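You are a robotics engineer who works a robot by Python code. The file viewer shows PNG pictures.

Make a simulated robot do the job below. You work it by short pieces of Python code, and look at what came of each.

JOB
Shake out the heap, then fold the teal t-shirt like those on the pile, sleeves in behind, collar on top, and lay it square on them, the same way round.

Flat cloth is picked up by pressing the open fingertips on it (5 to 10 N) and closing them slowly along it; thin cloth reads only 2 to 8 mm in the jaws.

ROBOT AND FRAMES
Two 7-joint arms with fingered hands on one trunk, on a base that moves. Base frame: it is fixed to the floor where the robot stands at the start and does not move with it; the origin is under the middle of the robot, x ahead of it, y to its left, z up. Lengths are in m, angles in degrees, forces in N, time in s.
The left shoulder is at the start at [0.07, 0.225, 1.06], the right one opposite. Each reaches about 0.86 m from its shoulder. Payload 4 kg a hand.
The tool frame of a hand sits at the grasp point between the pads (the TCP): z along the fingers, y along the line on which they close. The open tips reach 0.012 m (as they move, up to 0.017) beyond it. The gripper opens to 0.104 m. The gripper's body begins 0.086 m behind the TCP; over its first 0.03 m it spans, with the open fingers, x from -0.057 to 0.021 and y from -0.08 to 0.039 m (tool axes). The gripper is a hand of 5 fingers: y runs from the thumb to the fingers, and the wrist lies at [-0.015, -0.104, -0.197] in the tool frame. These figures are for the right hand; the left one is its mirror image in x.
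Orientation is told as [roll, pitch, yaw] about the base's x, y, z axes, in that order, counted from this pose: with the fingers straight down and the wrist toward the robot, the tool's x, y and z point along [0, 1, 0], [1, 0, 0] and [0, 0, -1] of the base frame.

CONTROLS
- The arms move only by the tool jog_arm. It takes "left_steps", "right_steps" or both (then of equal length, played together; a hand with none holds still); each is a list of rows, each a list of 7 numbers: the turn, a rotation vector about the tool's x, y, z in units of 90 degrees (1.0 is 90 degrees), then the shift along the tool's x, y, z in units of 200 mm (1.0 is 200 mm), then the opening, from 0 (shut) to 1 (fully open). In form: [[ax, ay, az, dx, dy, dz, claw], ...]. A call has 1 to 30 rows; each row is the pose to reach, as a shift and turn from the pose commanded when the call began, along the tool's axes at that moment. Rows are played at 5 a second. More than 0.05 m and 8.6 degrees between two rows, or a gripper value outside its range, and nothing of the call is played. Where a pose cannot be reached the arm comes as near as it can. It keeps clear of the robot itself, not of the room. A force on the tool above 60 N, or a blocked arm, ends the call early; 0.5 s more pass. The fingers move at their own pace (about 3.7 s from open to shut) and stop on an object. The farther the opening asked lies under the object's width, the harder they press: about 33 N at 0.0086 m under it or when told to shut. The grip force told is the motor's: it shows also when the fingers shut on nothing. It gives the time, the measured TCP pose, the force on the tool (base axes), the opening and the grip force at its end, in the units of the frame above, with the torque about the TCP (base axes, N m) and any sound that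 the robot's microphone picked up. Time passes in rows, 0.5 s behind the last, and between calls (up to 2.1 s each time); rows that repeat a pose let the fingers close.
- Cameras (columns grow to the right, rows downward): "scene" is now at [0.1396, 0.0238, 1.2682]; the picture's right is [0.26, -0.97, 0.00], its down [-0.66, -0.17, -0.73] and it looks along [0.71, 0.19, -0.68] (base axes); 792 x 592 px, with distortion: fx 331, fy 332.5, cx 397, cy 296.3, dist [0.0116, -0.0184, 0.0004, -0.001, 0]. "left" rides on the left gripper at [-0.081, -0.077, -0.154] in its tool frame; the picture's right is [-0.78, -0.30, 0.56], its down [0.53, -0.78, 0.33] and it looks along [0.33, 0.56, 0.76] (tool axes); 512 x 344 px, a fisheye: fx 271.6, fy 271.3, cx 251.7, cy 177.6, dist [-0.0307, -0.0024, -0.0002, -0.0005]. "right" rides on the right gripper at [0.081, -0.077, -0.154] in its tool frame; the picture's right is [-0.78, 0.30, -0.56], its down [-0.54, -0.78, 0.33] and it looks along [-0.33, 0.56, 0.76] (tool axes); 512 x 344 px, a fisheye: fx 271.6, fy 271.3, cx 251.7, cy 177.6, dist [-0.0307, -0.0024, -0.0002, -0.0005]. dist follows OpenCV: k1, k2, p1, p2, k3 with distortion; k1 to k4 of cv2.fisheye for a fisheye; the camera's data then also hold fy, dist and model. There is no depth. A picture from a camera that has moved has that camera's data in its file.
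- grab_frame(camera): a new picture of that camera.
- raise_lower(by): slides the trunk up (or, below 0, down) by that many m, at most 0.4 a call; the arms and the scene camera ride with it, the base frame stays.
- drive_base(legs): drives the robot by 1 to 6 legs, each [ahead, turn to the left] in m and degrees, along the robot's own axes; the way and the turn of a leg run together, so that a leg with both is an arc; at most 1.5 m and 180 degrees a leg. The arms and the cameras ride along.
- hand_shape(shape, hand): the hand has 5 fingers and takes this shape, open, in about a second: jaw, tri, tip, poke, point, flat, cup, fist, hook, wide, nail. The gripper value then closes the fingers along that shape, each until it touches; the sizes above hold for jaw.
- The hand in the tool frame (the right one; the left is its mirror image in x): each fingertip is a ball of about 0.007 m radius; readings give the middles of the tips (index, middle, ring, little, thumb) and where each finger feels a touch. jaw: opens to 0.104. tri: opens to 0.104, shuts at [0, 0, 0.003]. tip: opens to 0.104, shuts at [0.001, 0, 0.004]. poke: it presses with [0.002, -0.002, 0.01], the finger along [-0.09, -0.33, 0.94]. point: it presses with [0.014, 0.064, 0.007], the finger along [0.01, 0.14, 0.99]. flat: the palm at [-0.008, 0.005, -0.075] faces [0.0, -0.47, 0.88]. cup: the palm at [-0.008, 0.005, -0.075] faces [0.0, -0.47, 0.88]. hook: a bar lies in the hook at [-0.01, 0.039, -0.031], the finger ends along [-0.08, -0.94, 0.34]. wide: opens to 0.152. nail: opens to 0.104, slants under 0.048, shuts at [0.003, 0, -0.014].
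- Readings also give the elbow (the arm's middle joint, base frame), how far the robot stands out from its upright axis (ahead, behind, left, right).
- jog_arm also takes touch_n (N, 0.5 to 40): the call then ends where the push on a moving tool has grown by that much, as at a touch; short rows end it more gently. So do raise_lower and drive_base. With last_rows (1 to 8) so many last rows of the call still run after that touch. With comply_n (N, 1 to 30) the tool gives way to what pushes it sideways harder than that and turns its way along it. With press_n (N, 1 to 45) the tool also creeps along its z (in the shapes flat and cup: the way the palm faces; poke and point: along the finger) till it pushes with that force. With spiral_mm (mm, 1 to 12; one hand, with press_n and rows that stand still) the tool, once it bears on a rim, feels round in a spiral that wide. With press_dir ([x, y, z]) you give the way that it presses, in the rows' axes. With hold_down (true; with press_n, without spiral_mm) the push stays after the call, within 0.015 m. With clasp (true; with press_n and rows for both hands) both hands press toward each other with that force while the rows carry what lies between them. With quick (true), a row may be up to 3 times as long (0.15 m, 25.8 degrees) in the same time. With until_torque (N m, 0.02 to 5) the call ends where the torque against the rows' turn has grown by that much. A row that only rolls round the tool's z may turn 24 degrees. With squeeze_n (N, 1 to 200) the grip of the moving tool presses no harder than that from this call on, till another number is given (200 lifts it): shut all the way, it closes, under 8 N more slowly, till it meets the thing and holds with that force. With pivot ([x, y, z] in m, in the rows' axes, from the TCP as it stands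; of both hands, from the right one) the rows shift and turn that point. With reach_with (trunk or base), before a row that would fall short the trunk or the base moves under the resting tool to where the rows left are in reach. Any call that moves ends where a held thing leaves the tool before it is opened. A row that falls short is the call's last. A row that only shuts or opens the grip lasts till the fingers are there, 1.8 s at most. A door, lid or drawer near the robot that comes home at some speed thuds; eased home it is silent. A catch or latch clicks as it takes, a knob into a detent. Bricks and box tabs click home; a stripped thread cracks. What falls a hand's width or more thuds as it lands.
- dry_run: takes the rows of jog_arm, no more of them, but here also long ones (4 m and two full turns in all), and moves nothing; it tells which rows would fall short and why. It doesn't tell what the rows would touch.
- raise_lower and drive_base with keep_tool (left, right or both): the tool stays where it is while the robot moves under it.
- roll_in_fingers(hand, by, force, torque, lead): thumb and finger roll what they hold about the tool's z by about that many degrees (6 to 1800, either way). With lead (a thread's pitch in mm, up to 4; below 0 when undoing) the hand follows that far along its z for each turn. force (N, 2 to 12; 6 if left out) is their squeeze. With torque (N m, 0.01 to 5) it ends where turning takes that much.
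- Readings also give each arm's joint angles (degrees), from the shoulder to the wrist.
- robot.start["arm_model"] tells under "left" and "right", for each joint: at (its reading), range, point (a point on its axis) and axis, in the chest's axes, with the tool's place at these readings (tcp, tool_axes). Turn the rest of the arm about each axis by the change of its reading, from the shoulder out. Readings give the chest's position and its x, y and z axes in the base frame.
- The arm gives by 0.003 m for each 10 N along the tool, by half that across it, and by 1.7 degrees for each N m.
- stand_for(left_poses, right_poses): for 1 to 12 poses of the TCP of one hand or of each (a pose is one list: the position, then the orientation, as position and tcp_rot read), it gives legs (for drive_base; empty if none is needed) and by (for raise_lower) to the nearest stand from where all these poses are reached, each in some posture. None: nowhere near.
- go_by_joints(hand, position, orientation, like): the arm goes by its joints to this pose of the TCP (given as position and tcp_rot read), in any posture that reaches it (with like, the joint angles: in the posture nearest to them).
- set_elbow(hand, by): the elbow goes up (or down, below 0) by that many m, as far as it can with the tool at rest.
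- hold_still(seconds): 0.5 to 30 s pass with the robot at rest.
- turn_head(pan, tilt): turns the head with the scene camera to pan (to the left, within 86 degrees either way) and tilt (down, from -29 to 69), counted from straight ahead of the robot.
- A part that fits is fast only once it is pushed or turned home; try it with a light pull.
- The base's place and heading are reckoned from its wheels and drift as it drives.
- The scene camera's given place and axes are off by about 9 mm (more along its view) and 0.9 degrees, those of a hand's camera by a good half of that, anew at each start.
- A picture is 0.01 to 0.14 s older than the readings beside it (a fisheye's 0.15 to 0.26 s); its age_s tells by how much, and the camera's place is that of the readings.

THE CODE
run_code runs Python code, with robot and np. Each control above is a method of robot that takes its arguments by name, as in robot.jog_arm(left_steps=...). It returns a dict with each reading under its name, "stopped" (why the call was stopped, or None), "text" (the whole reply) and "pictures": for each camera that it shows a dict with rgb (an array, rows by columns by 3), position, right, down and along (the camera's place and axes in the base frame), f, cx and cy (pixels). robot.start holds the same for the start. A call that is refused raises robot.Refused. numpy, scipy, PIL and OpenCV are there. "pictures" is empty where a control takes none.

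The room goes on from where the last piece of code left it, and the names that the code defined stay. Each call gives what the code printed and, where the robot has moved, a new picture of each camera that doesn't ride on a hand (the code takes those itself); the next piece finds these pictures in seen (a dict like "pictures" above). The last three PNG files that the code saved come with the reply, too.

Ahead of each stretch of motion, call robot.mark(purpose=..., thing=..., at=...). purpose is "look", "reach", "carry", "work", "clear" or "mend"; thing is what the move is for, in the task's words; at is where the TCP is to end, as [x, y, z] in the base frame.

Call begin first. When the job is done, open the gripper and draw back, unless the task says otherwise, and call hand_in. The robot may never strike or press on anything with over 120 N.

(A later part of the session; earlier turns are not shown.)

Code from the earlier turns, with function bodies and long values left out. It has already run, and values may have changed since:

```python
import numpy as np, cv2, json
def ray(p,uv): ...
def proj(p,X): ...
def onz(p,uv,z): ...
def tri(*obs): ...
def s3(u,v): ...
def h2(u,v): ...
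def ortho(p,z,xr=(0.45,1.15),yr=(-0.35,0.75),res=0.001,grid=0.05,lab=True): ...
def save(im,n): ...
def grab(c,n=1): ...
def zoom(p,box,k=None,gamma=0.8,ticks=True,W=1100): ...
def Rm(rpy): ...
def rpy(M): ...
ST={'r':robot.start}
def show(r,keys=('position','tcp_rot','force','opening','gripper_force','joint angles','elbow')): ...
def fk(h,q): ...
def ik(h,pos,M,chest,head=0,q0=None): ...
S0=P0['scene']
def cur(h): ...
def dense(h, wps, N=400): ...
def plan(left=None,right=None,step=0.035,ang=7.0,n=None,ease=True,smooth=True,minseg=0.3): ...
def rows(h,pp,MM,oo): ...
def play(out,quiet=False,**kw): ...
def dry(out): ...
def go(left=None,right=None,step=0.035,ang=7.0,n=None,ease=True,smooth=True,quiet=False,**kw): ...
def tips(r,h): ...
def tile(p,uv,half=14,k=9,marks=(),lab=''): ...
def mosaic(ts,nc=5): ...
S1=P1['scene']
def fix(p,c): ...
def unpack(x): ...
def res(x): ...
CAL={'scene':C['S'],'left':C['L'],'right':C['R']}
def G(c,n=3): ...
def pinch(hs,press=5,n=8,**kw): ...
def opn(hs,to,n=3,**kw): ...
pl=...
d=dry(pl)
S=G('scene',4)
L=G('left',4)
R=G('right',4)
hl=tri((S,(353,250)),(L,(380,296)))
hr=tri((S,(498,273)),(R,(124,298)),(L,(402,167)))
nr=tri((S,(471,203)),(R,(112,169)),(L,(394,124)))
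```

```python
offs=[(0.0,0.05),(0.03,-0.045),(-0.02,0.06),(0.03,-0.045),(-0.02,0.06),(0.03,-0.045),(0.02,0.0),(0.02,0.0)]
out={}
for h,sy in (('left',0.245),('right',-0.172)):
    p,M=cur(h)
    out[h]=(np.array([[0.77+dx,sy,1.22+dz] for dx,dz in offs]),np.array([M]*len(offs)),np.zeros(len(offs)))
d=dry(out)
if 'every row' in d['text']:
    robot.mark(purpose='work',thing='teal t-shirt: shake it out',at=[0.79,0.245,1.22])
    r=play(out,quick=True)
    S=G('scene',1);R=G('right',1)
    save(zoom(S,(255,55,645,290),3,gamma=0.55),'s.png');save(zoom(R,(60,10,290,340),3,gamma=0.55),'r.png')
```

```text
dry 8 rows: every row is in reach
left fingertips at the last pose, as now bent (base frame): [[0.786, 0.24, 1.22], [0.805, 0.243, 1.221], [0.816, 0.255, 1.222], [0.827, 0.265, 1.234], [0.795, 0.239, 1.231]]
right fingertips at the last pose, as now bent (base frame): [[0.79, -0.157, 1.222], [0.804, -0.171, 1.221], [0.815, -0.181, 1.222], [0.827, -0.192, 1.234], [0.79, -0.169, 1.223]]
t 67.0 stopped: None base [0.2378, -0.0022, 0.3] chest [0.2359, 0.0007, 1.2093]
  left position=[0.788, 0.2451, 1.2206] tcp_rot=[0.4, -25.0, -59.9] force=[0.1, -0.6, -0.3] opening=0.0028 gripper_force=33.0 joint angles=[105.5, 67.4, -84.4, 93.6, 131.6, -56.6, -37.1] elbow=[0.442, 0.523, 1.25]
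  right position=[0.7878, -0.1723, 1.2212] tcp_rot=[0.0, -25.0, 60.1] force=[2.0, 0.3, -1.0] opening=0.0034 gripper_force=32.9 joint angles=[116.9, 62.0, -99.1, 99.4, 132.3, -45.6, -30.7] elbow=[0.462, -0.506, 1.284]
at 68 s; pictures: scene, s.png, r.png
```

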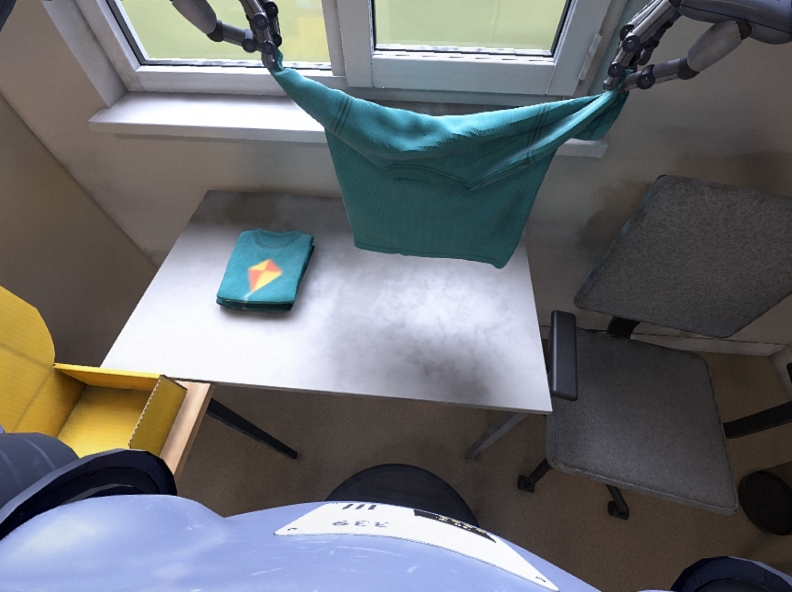

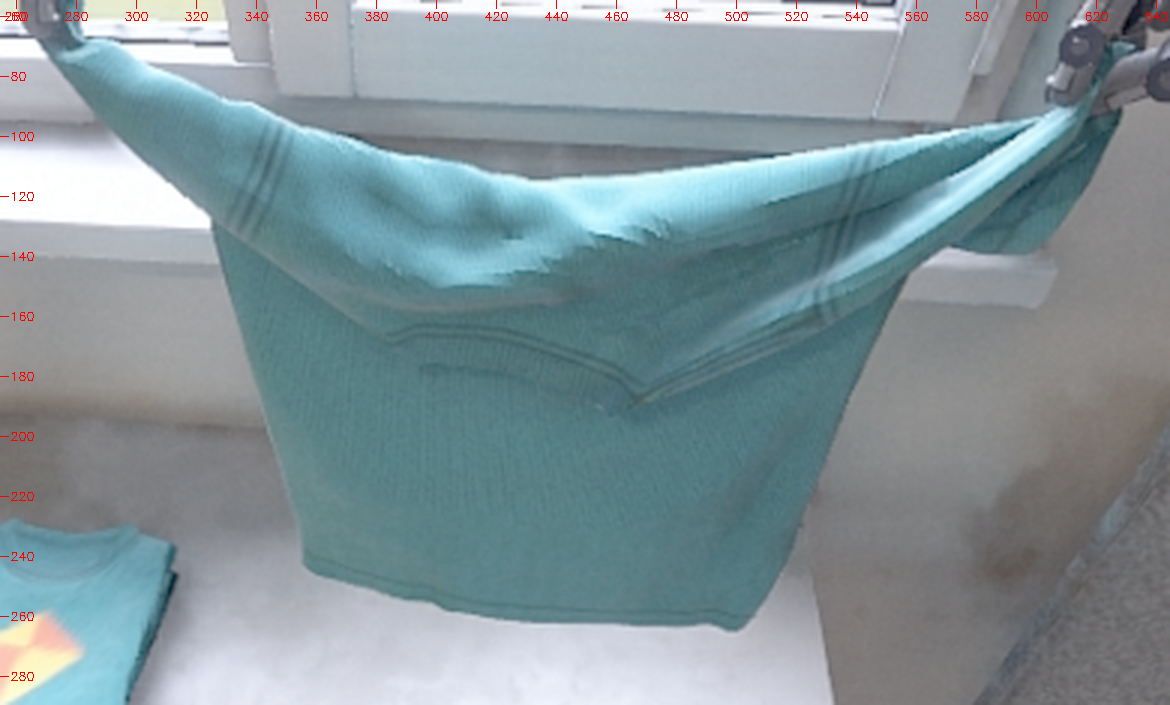

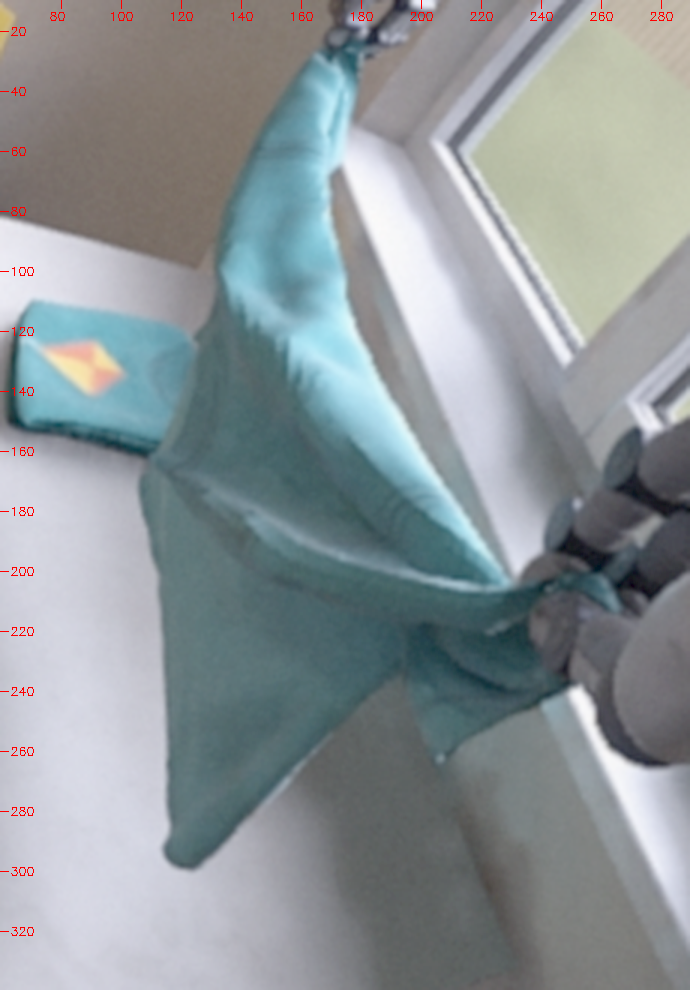

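```python
R=G('right',3); S0f=fix(S0,CAL['scene']); S1f=fix(S1,CAL['scene'])
save(zoom(R,(0,0,130,130),6,gamma=0.7),'r.png'); save(zoom(S0f,(0,170,260,460),3),'s.png')
```

```text
at 69 s; pictures: r.png, s.png
```

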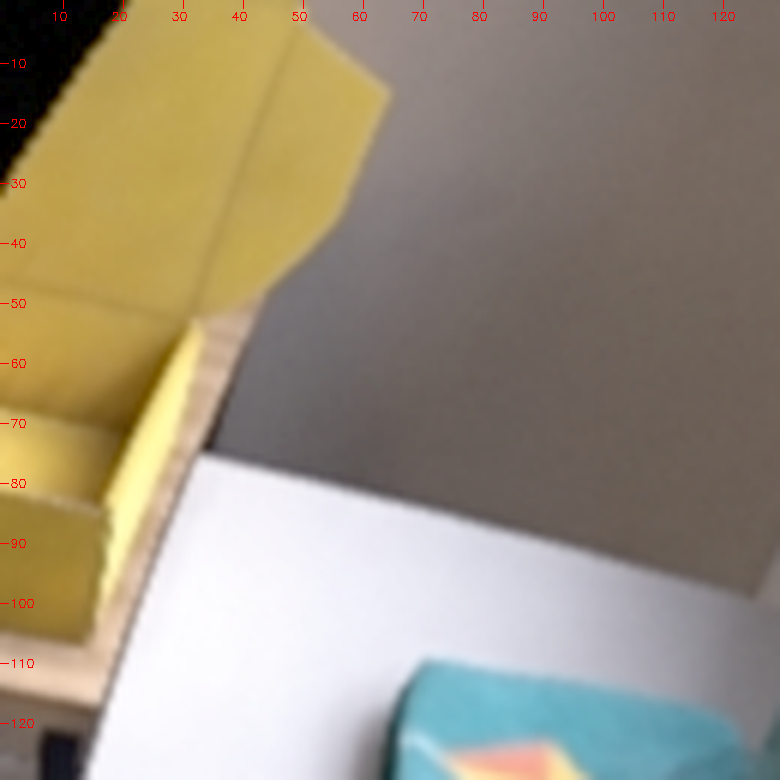

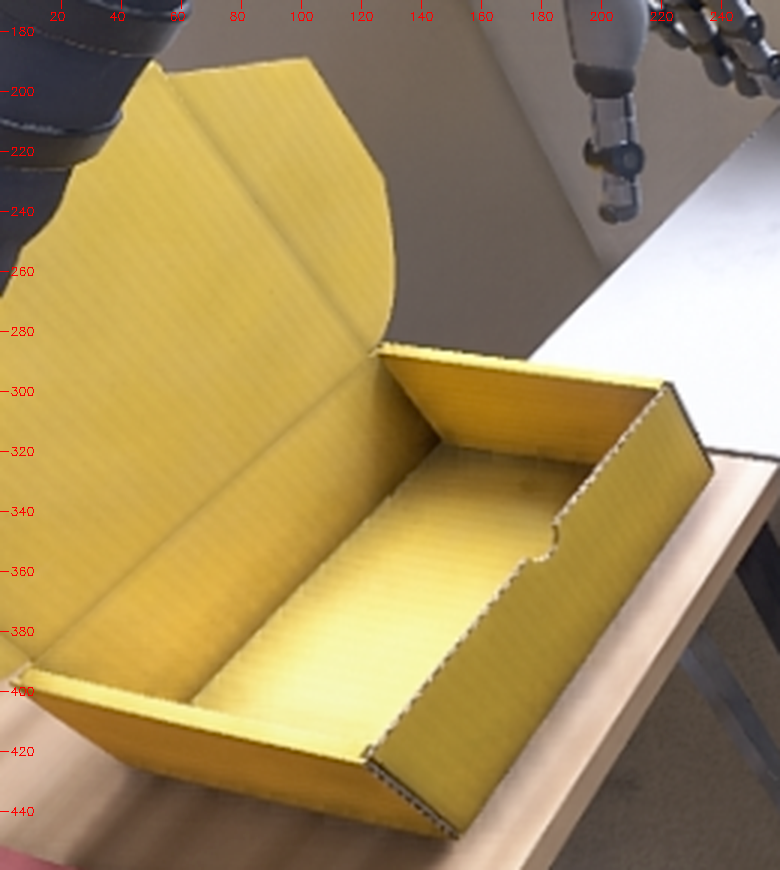

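```python
print(tri((R,(64.5,15)),(S0f,(102,189))),tri((R,(49,3)),(S0f,(54,194))),tri((R,(32,53)),(S0f,(125,285))),tri((R,(17,84)),(S0f,(222,298))))
def two(x,z,half,pitch,yaw,yc=0.035,hd=4.7):
    c=np.array([x,yc,z]); e=np.array([-np.sin(np.radians(hd)),np.cos(np.radians(hd)),0])
    return (c+e*half,(0,pitch,-yaw+hd),0),(c-e*half,(0,pitch,yaw+hd),0)
W=[two(0.86,1.16,0.209,-20,58),two(0.875,1.09,0.209,-18,58),two(0.80,1.00,0.209,-12,60),two(0.70,0.93,0.209,-6,65),two(0.585,0.89,0.209,0,70)]
pl=plan(left=[w[0] for w in W],right=[w[1] for w in W],step=0.022)
d=dry(pl)
```

```text
(array([0.5403, 0.655 , 1.0141]), array([0.002, 0.002])) (array([0.4666, 0.6484, 1.0404]), array([0.0004, 0.0004])) (array([0.4728, 0.648 , 0.8509]), array([0.0015, 0.0015])) (array([0.4893, 0.4457, 0.8495]), array([0.0021, 0.0021]))
dry 31 rows: every row is in reach
left fingertips at the last pose, as now bent (base frame): [[0.565, 0.24, 0.889], [0.584, 0.242, 0.887], [0.597, 0.252, 0.889], [0.61, 0.256, 0.902], [0.576, 0.235, 0.896]]
right fingertips at the last pose, as now bent (base frame): [[0.601, -0.158, 0.885], [0.617, -0.169, 0.886], [0.631, -0.175, 0.888], [0.647, -0.177, 0.901], [0.604, -0.169, 0.89]]
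at 69 s; pictures: scene
```

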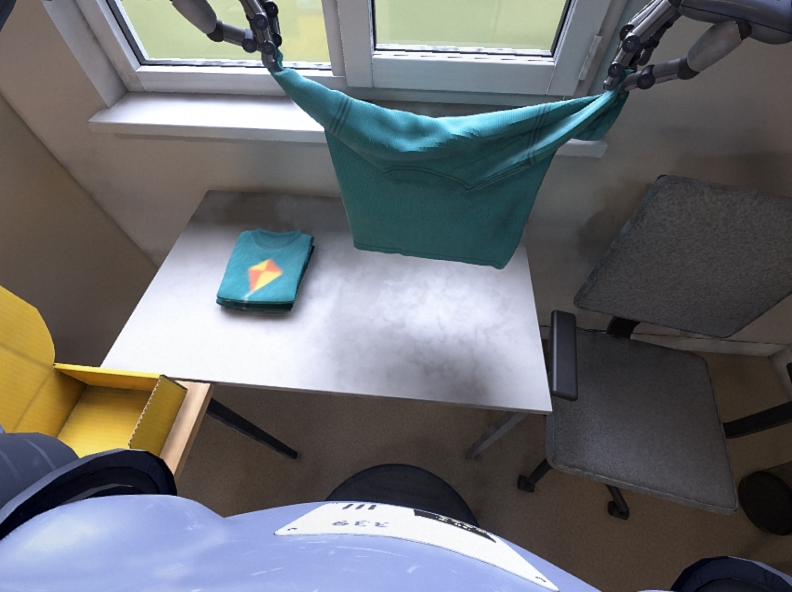

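```python
W=[two(0.86,1.16,0.209,-20,58),two(0.875,1.09,0.209,-18,58),two(0.80,1.00,0.209,-12,60),two(0.70,0.93,0.209,-6,65),two(0.615,0.895,0.209,0,70)]
pl=plan(left=[w[0] for w in W],right=[w[1] for w in W],step=0.022)
robot.mark(purpose='work',thing='teal t-shirt: lay it flat, face down',at=W[-1][0][0].tolist())
r=play(pl)
S=G('scene',3);R=G('right',3);L=G('left',3)
save(zoom(S,(280,230,580,440),4,gamma=0.7),'s.png');save(zoom(R,(60,10,420,300),3,gamma=0.7),'r.png');save(zoom(L,(100,10,460,300),3,gamma=0.7),'l.png')
```

```text
t 76.3 stopped: None base [0.2378, -0.0022, 0.3] chest [0.2358, 0.0007, 1.2094]
  left position=[0.5994, 0.2448, 0.8948] tcp_rot=[-0.2, 0.1, -65.5] force=[0.0, -0.4, -0.8] opening=0.0028 gripper_force=33.1 joint angles=[85.0, 82.8, -109.8, 128.6, 90.8, -36.9, -27.8] elbow=[0.362, 0.551, 1.197]
  right position=[0.6341, -0.1725, 0.8941] tcp_rot=[0.2, -0.1, 74.7] force=[0.8, 0.6, 0.2] opening=0.0032 gripper_force=33.0 joint angles=[97.5, 64.5, -122.9, 123.1, 94.6, -31.3, -25.8] elbow=[0.465, -0.514, 1.219]
at 77 s; pictures: scene, s.png, r.png, l.png
```

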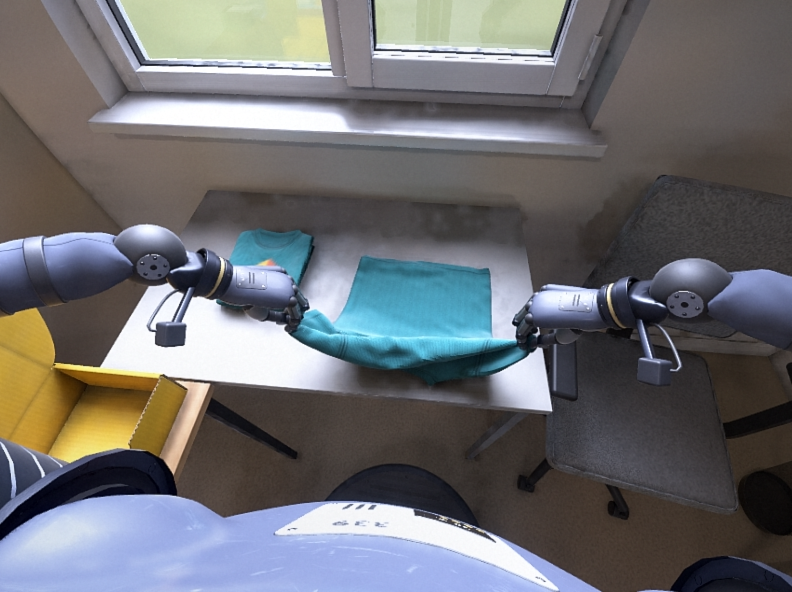

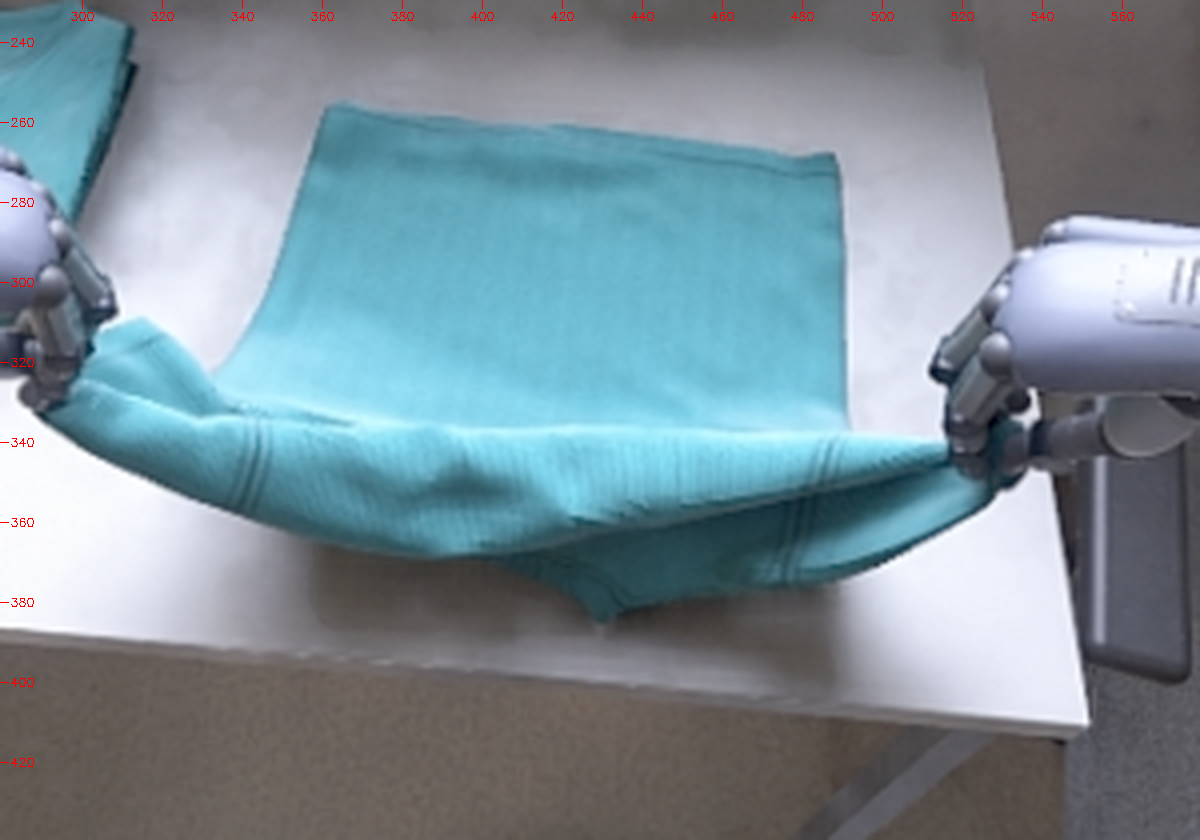

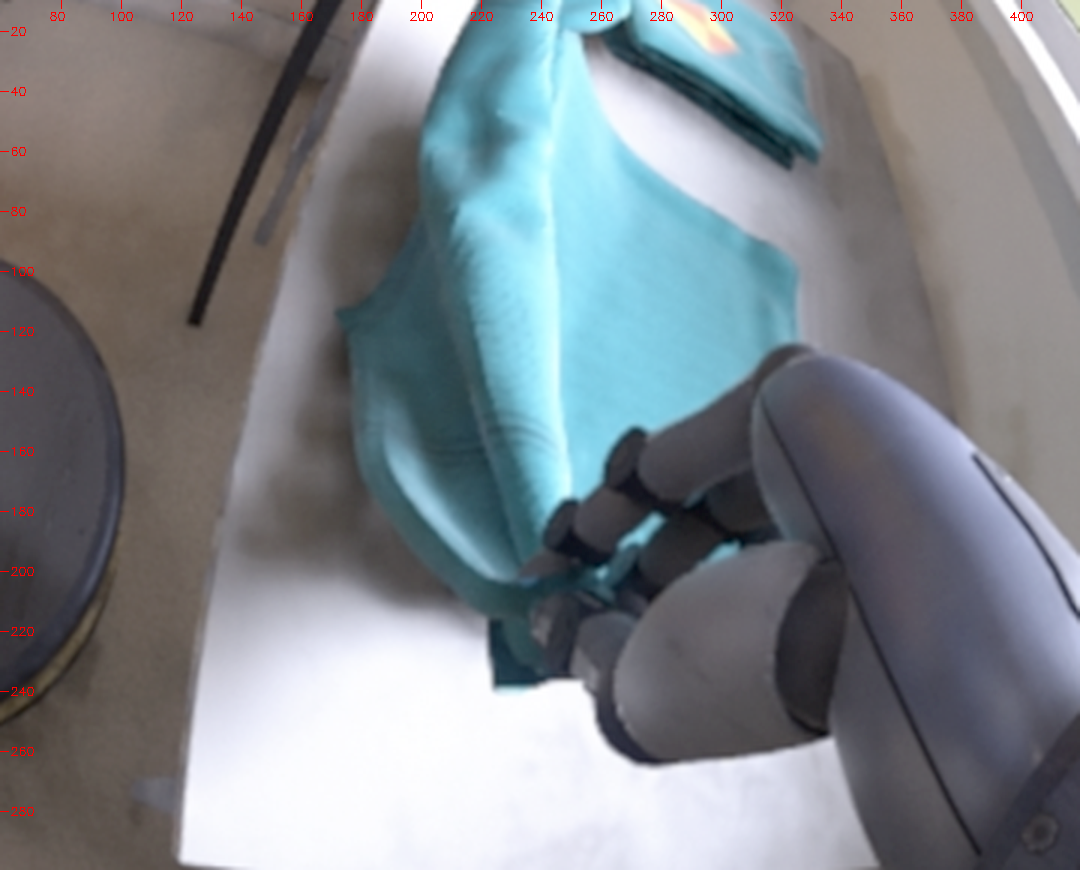

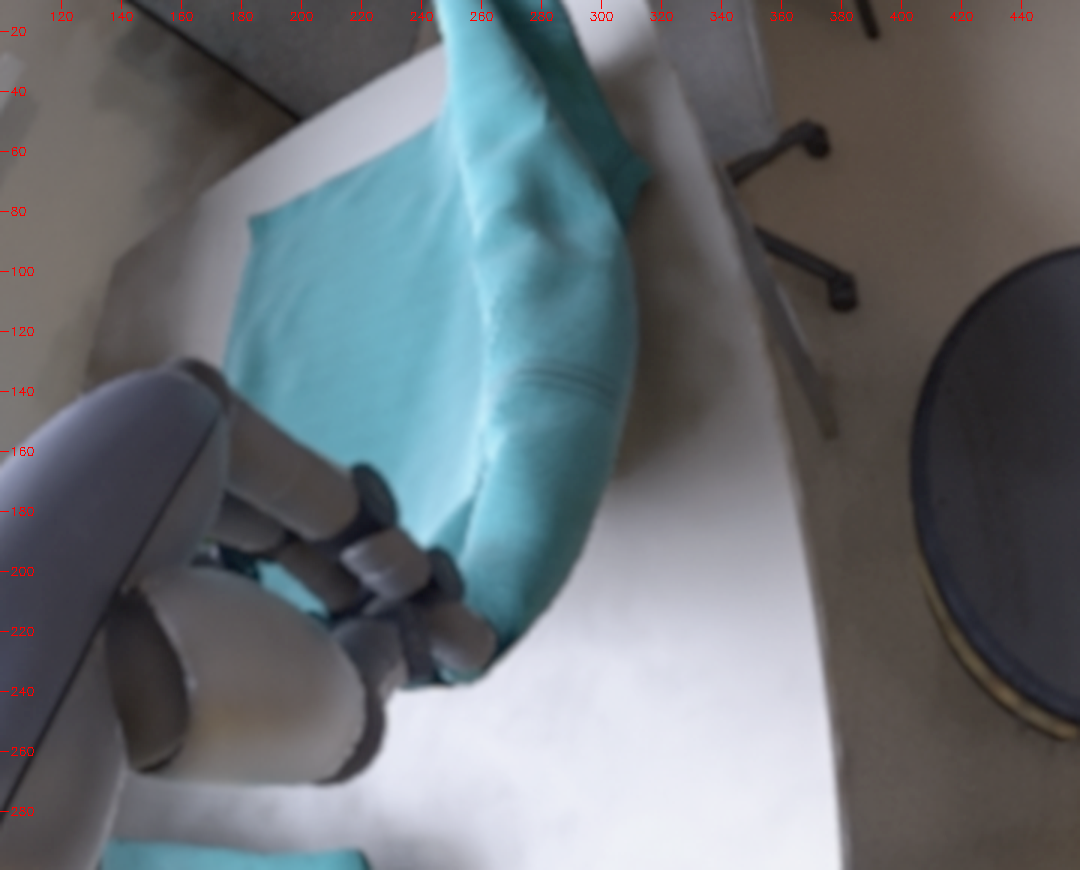

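```python
W=[two(0.56,0.895,0.209,0,74),two(0.515,0.875,0.208,0,78),two(0.525,0.83,0.207,0,80),two(0.585,0.80,0.205,0,80)]
pl=plan(left=[w[0] for w in W],right=[w[1] for w in W],step=0.014)
d=dry(pl)
if 'every row' in d['text']:
    robot.mark(purpose='work',thing='teal t-shirt: lay its neck part out flat',at=W[-1][0][0].tolist())
    r=play(pl)
    S=G('scene',3);R=G('right',3);L=G('left',3)
    save(zoom(S,(280,240,580,460),4,gamma=0.7),'s.png');save(zoom(R,(60,10,420,300),3,gamma=0.7),'r.png');save(zoom(L,(100,10,460,300),3,gamma=0.7),'l.png')
```

```text
dry 20 rows: every row is in reach
left fingertips at the last pose, as now bent (base frame): [[0.563, 0.235, 0.799], [0.582, 0.234, 0.797], [0.597, 0.242, 0.799], [0.611, 0.243, 0.812], [0.573, 0.228, 0.806]]
right fingertips at the last pose, as now bent (base frame): [[0.595, -0.156, 0.796], [0.614, -0.164, 0.798], [0.629, -0.167, 0.799], [0.645, -0.167, 0.812], [0.601, -0.166, 0.802]]
t 80.9 stopped: None base [0.2378, -0.0022, 0.3] chest [0.2358, 0.0007, 1.2093]
  left position=[0.5682, 0.2396, 0.7996] tcp_rot=[0.2, 0.0, -75.1] force=[-1.8, -1.8, 0.8] opening=0.0028 gripper_force=33.0 joint angles=[75.5, 75.8, -118.9, 121.3, 90.9, -24.2, -44.1] elbow=[0.395, 0.542, 1.176]
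  right position=[0.6024, -0.1694, 0.7996] tcp_rot=[-0.3, 0.3, 84.4] force=[1.5, 1.8, 0.5] opening=0.0032 gripper_force=33.2 joint angles=[79.5, 60.5, -120.1, 116.7, 91.3, -25.6, -40.1] elbow=[0.48, -0.502, 1.167]
at 82 s; pictures: scene, s.png, r.png, l.png
```

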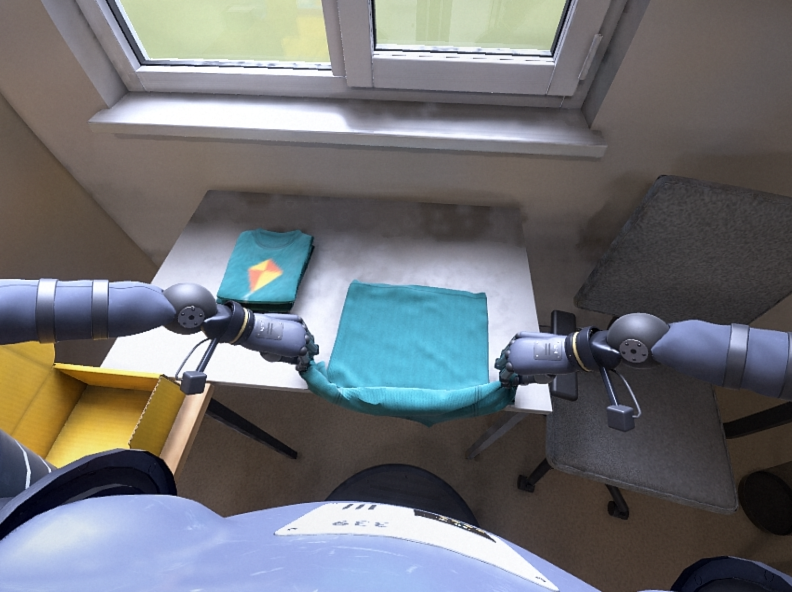

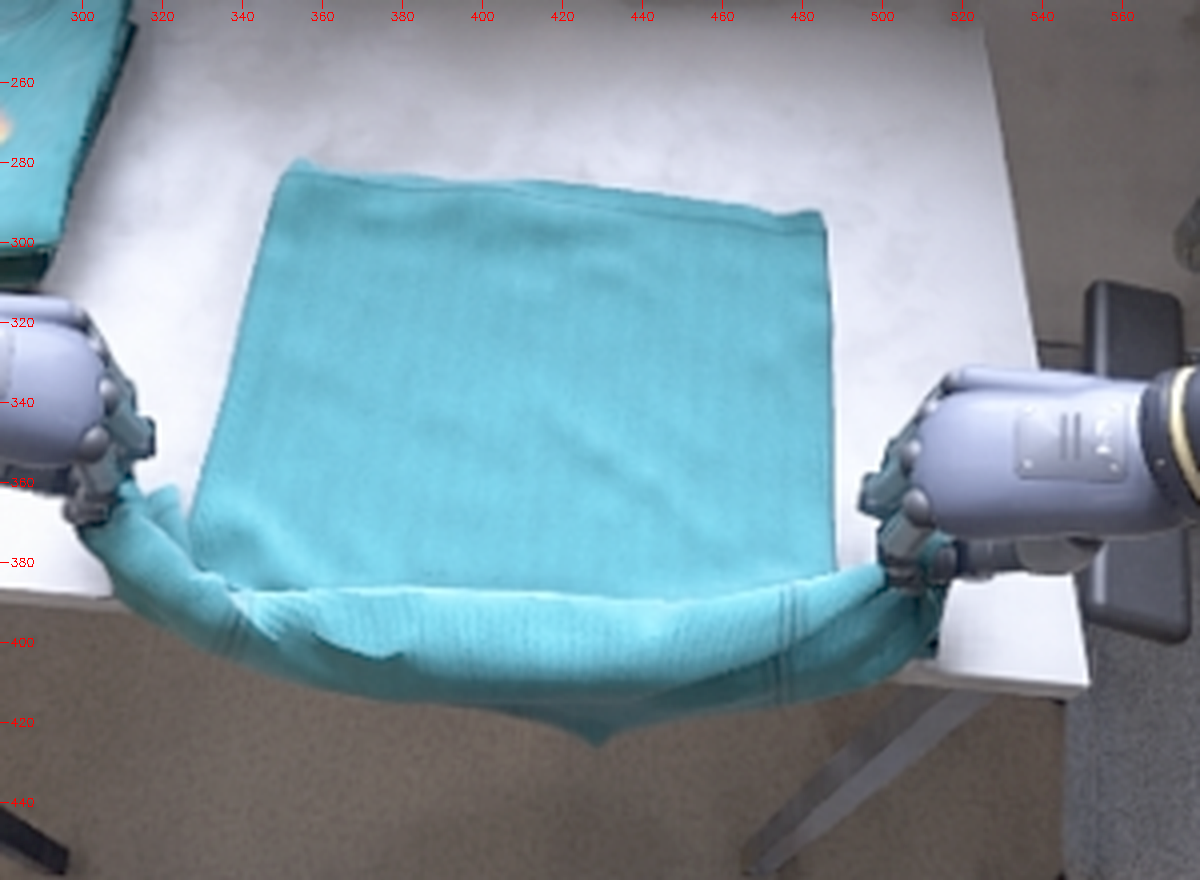

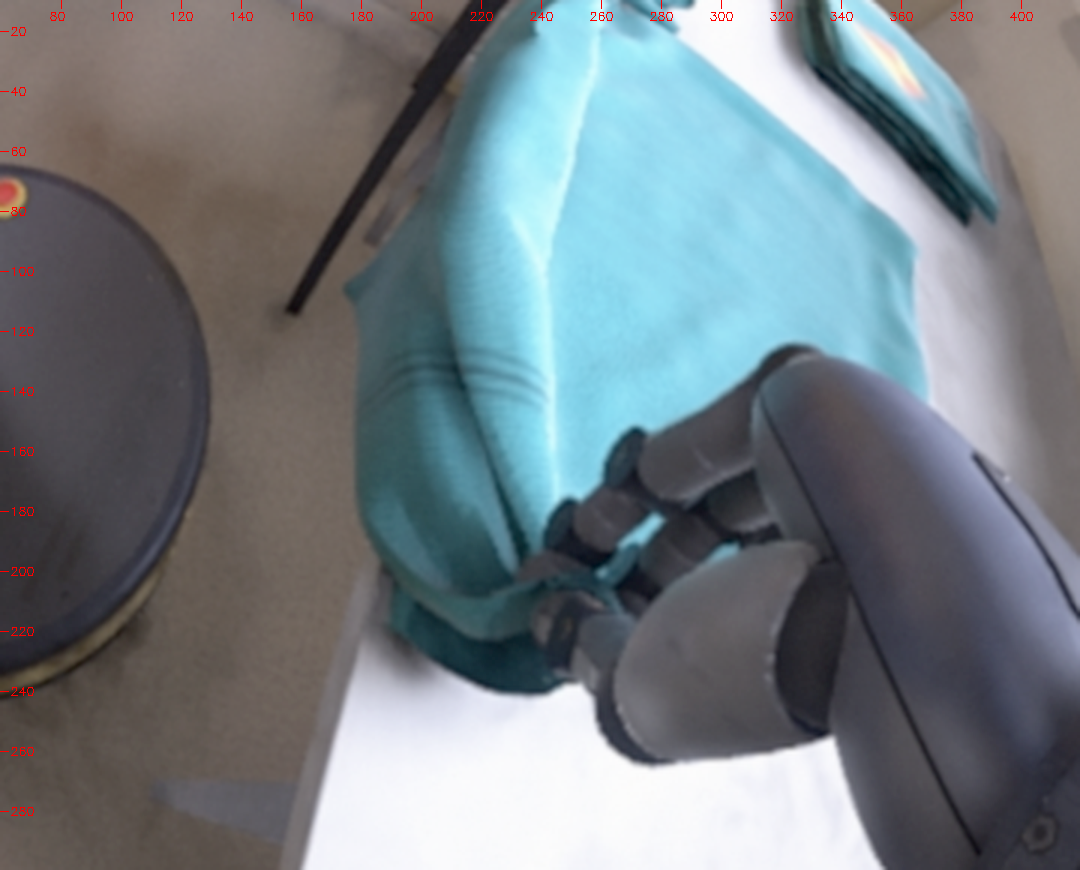

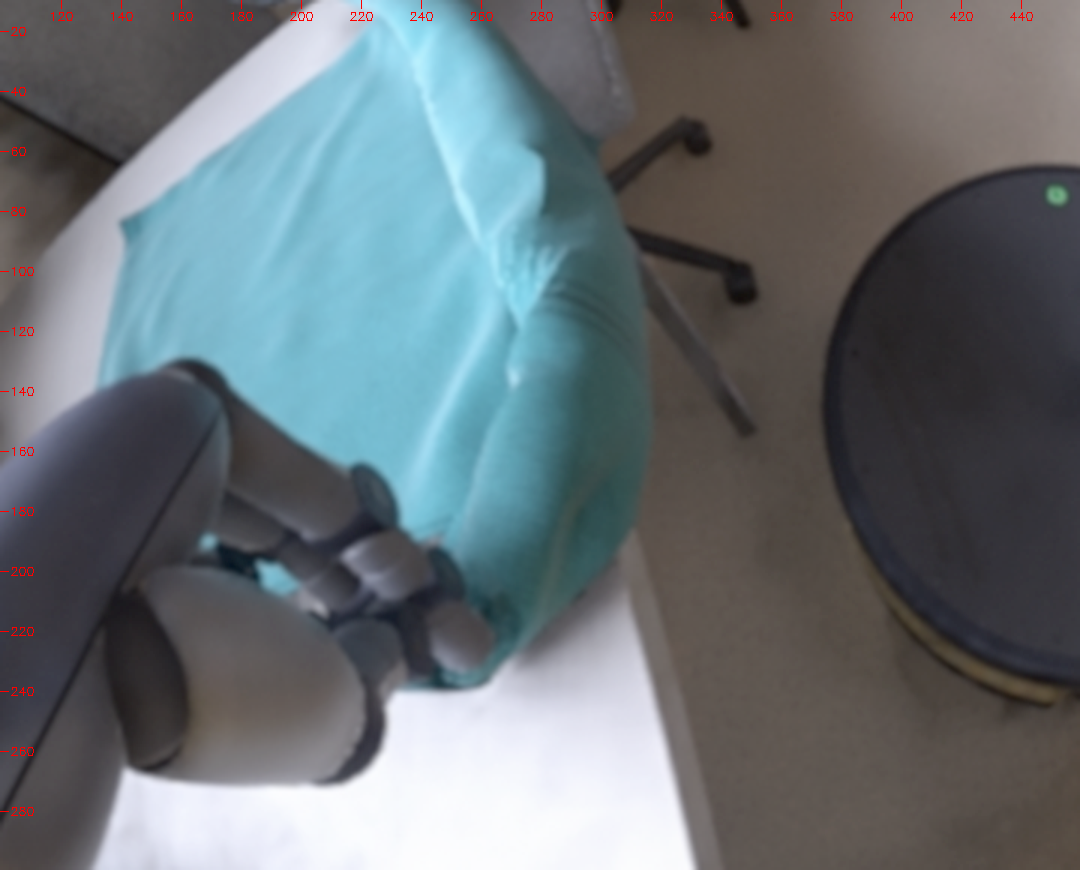

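```python
for uv in [(354,279.5),(350.5,283),(485,292.5),(328,368),(488,382)]: print(uv,onz(S,uv,0.765).round(3))
robot.mark(purpose='clear',thing='sleeves of the teal t-shirt',at=[0.57,0.24,0.80])
opn(['left','right'],0.4,n=1)
robot.mark(purpose='reach',thing='hem corners of the teal t-shirt',at=[0.775,0.19,0.86])
pl=plan(left=[((0.575,0.245,0.86),(0,0,-75),0.42),((0.72,0.205,0.88),(0,0,-75),0.42)],right=[((0.607,-0.175,0.86),(0,0,84),0.42),((0.745,-0.115,0.88),(0,0,84),0.42)])
r=play(pl,quiet=True)
r=robot.drive_base(legs=[[0.05,0]]); show(r)
S=G('scene',3);R=G('right',3);L=G('left',3)
save(zoom(S,(280,240,580,480),4,gamma=0.7),'s.png');save(zoom(R,(0,0,420,344),2,gamma=0.7),'r.png');save(zoom(L,(100,0,512,344),2,gamma=0.7),'l.png')
```

```text
(354, 279.5) [0.805 0.191 0.765]
(350.5, 283) [0.794 0.197 0.765]
(485, 292.5) [ 0.82  -0.116  0.765]
(328, 368) [0.583 0.19  0.765]
(488, 382) [ 0.608 -0.127  0.765]
t 89.3 stopped: None base [0.2845, 0.0002, 0.2] chest [0.2868, 0.0011, 1.2085]
  left position=[0.7727, 0.2059, 0.879] tcp_rot=[-0.2, 0.0, -75.1] force=[1.9, -0.5, -1.4] opening=0.0426 gripper_force=0.1 joint angles=[85.7, 58.7, -108.0, 101.9, 111.7, -40.0, -48.0] elbow=[0.5399, 0.499, 1.188]
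  right position=[0.7968, -0.1139, 0.8791] tcp_rot=[0.2, -0.1, 84.3] force=[2.2, 0.8, 1.6] opening=0.0444 gripper_force=0.1 joint angles=[86.7, 43.7, -108.8, 94.6, 115.3, -40.5, -49.7] elbow=[0.609, -0.437, 1.188]
at 90 s; pictures: scene, s.png, r.png, l.png
```

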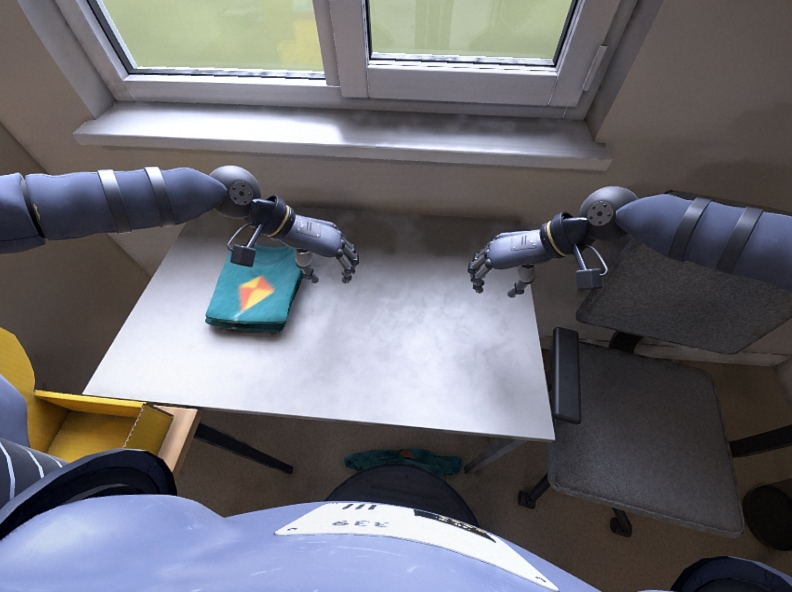

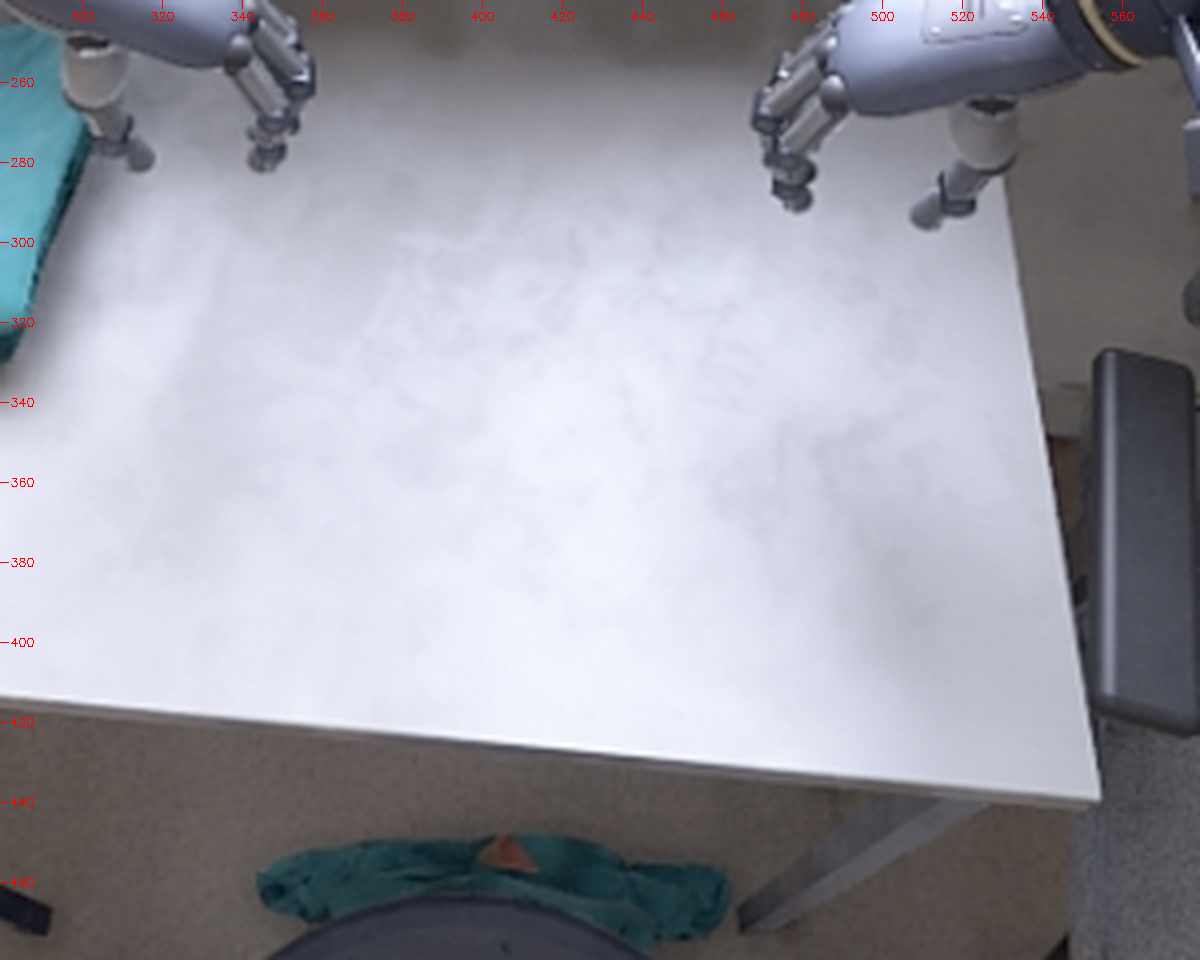

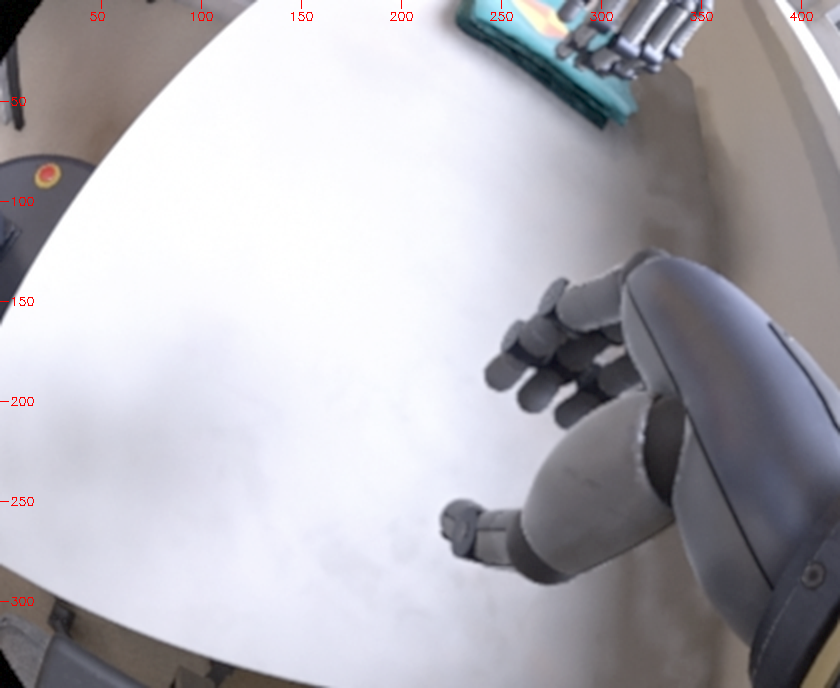

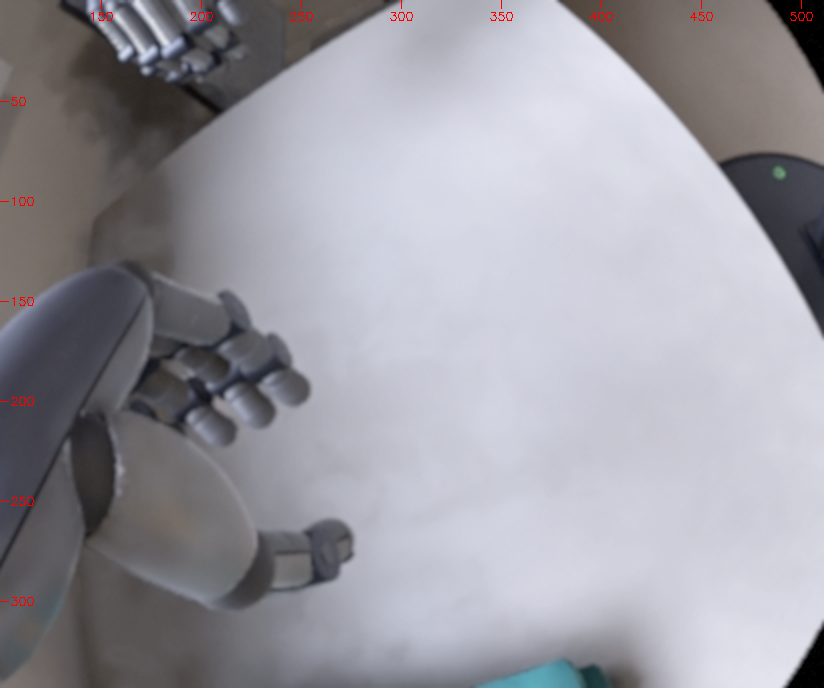

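```python
for uv in [(259.5,323.7),(200,420),(150,505),(103,585)]: print('wood edge',onz(S0f,uv,0.762).round(3))
print('box near corner',onz(S0f,(152,449),0.762).round(3),onz(S0f,(123,422),0.85).round(3))
for uv in [(344,462),(461,466),(405,449),(440,477),(360,470)]: print('shirt',onz(S,uv,0.02).round(3))
for z in (0.1,0.15,0.2,0.25): print('base front',z,onz(S,(395,463.5),z).round(3))
print('legs',onz(S,(466,472),0).round(3),onz(S,(292,472),0).round(3))
print(ST['r']['text'][-420:])
save(zoom(S0f,(200,300,600,592),3,gamma=0.5),'s0.png')
```

```text
wood edge [0.512 0.409 0.762]
wood edge [0.305 0.389 0.762]
wood edge [0.184 0.375 0.762]
wood edge [0.096 0.367 0.762]
box near corner [0.247 0.429 0.762] [0.248 0.422 0.85 ]
shirt [0.548 0.239 0.02 ]
shirt [ 0.609 -0.194  0.02 ]
shirt [0.63  0.021 0.02 ]
shirt [ 0.56 -0.12  0.02]
shirt [0.532 0.174 0.02 ]
base front 0.1 [0.566 0.048 0.1  ]
base front 0.15 [0.56  0.046 0.15 ]
base front 0.2 [0.554 0.045 0.2  ]
base front 0.25 [0.548 0.043 0.25 ]
legs [ 0.595 -0.216  0.   ] [0.484 0.426 0.   ]
.032, -0.0119], [-0.0005, -0.0294, 0.0031]]
right_joint angles: [86.7, 43.7, -108.8, 94.6, 115.3, -40.5, -49.7]
right_elbow: [0.609, -0.437, 1.188]
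trunk travel left (down, up): [-0.704, 0.236]
robot x, y, heading: [0.2845, 0.0002, 0.2]
stands out: [0.57, 0.27, 0.57, 0.52]
chest position: [0.2868, 0.0011, 1.2085]
chest axes: [[1.0, 0.0048, -0.0004], [-0.0048, 1.0, 0.0], [0.0004, 0.0, 1.0]]
head pan, tilt: [9.9, 56.0]
at 90 s; pictures: s0.png
```

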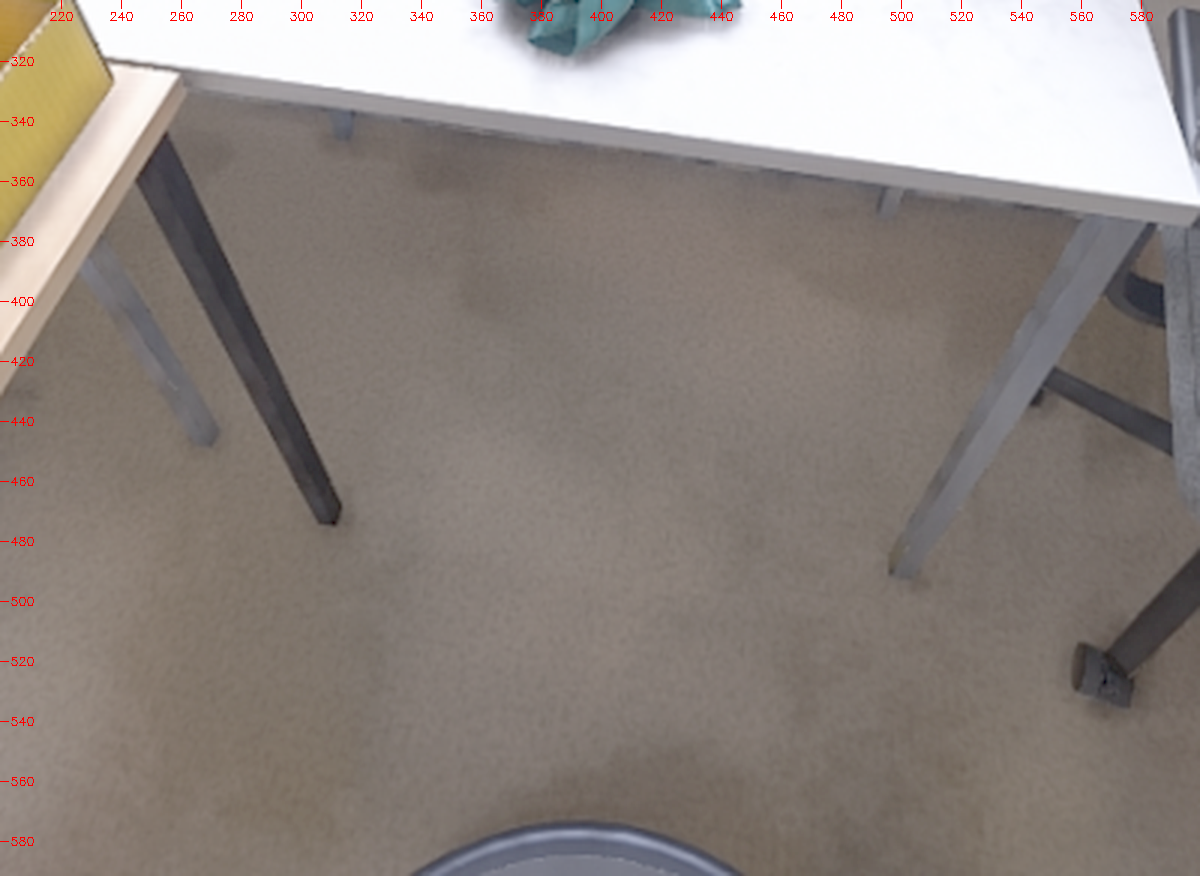

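```python
robot.mark(purpose='mend',thing='teal t-shirt on the floor',at=[0.42,0.09,0.97])
pl=plan(left=[((0.72,0.17,0.97),(0,0,-35),0.6)],right=[((0.72,-0.13,0.97),(0,0,35),0.6)]); dry(pl); play(pl,quiet=True)
r=robot.drive_base(legs=[[-0.05,0],[-0.125,26],[-0.125,-26]]); show(r)
S=G('scene',3)
save(zoom(S,(260,280,520,440),4,gamma=0.5),'s.png')
```

```text
dry 9 rows: every row is in reach
left fingertips at the last pose, as now bent (base frame): [[0.739, 0.148, 0.967], [0.749, 0.162, 0.967], [0.759, 0.176, 0.971], [0.769, 0.187, 0.983], [0.694, 0.187, 0.968]]
right fingertips at the last pose, as now bent (base frame): [[0.739, -0.108, 0.967], [0.749, -0.122, 0.967], [0.759, -0.136, 0.971], [0.768, -0.146, 0.983], [0.694, -0.147, 0.968]]
t 97.2 stopped: None base [-0.0071, -0.0594, 1.0] chest [-0.0089, -0.0599, 1.2073]
  left position=[0.4202, 0.115, 0.9706] tcp_rot=[-0.2, -0.1, -34.2] force=[-0.8, -0.9, -0.7] opening=0.0624 gripper_force=0.1 joint angles=[98.6, 64.9, -108.5, 133.6, 60.0, -50.3, 44.4] elbow=[0.206, 0.46, 1.225]
  right position=[0.4252, -0.1839, 0.9705] tcp_rot=[0.0, -0.2, 35.9] force=[1.3, 1.1, 2.0] opening=0.0608 gripper_force=0.0 joint angles=[105.6, 56.4, -116.5, 134.0, 55.1, -49.4, 57.0] elbow=[0.263, -0.545, 1.252]
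at 97 s; pictures: scene, s.png
```

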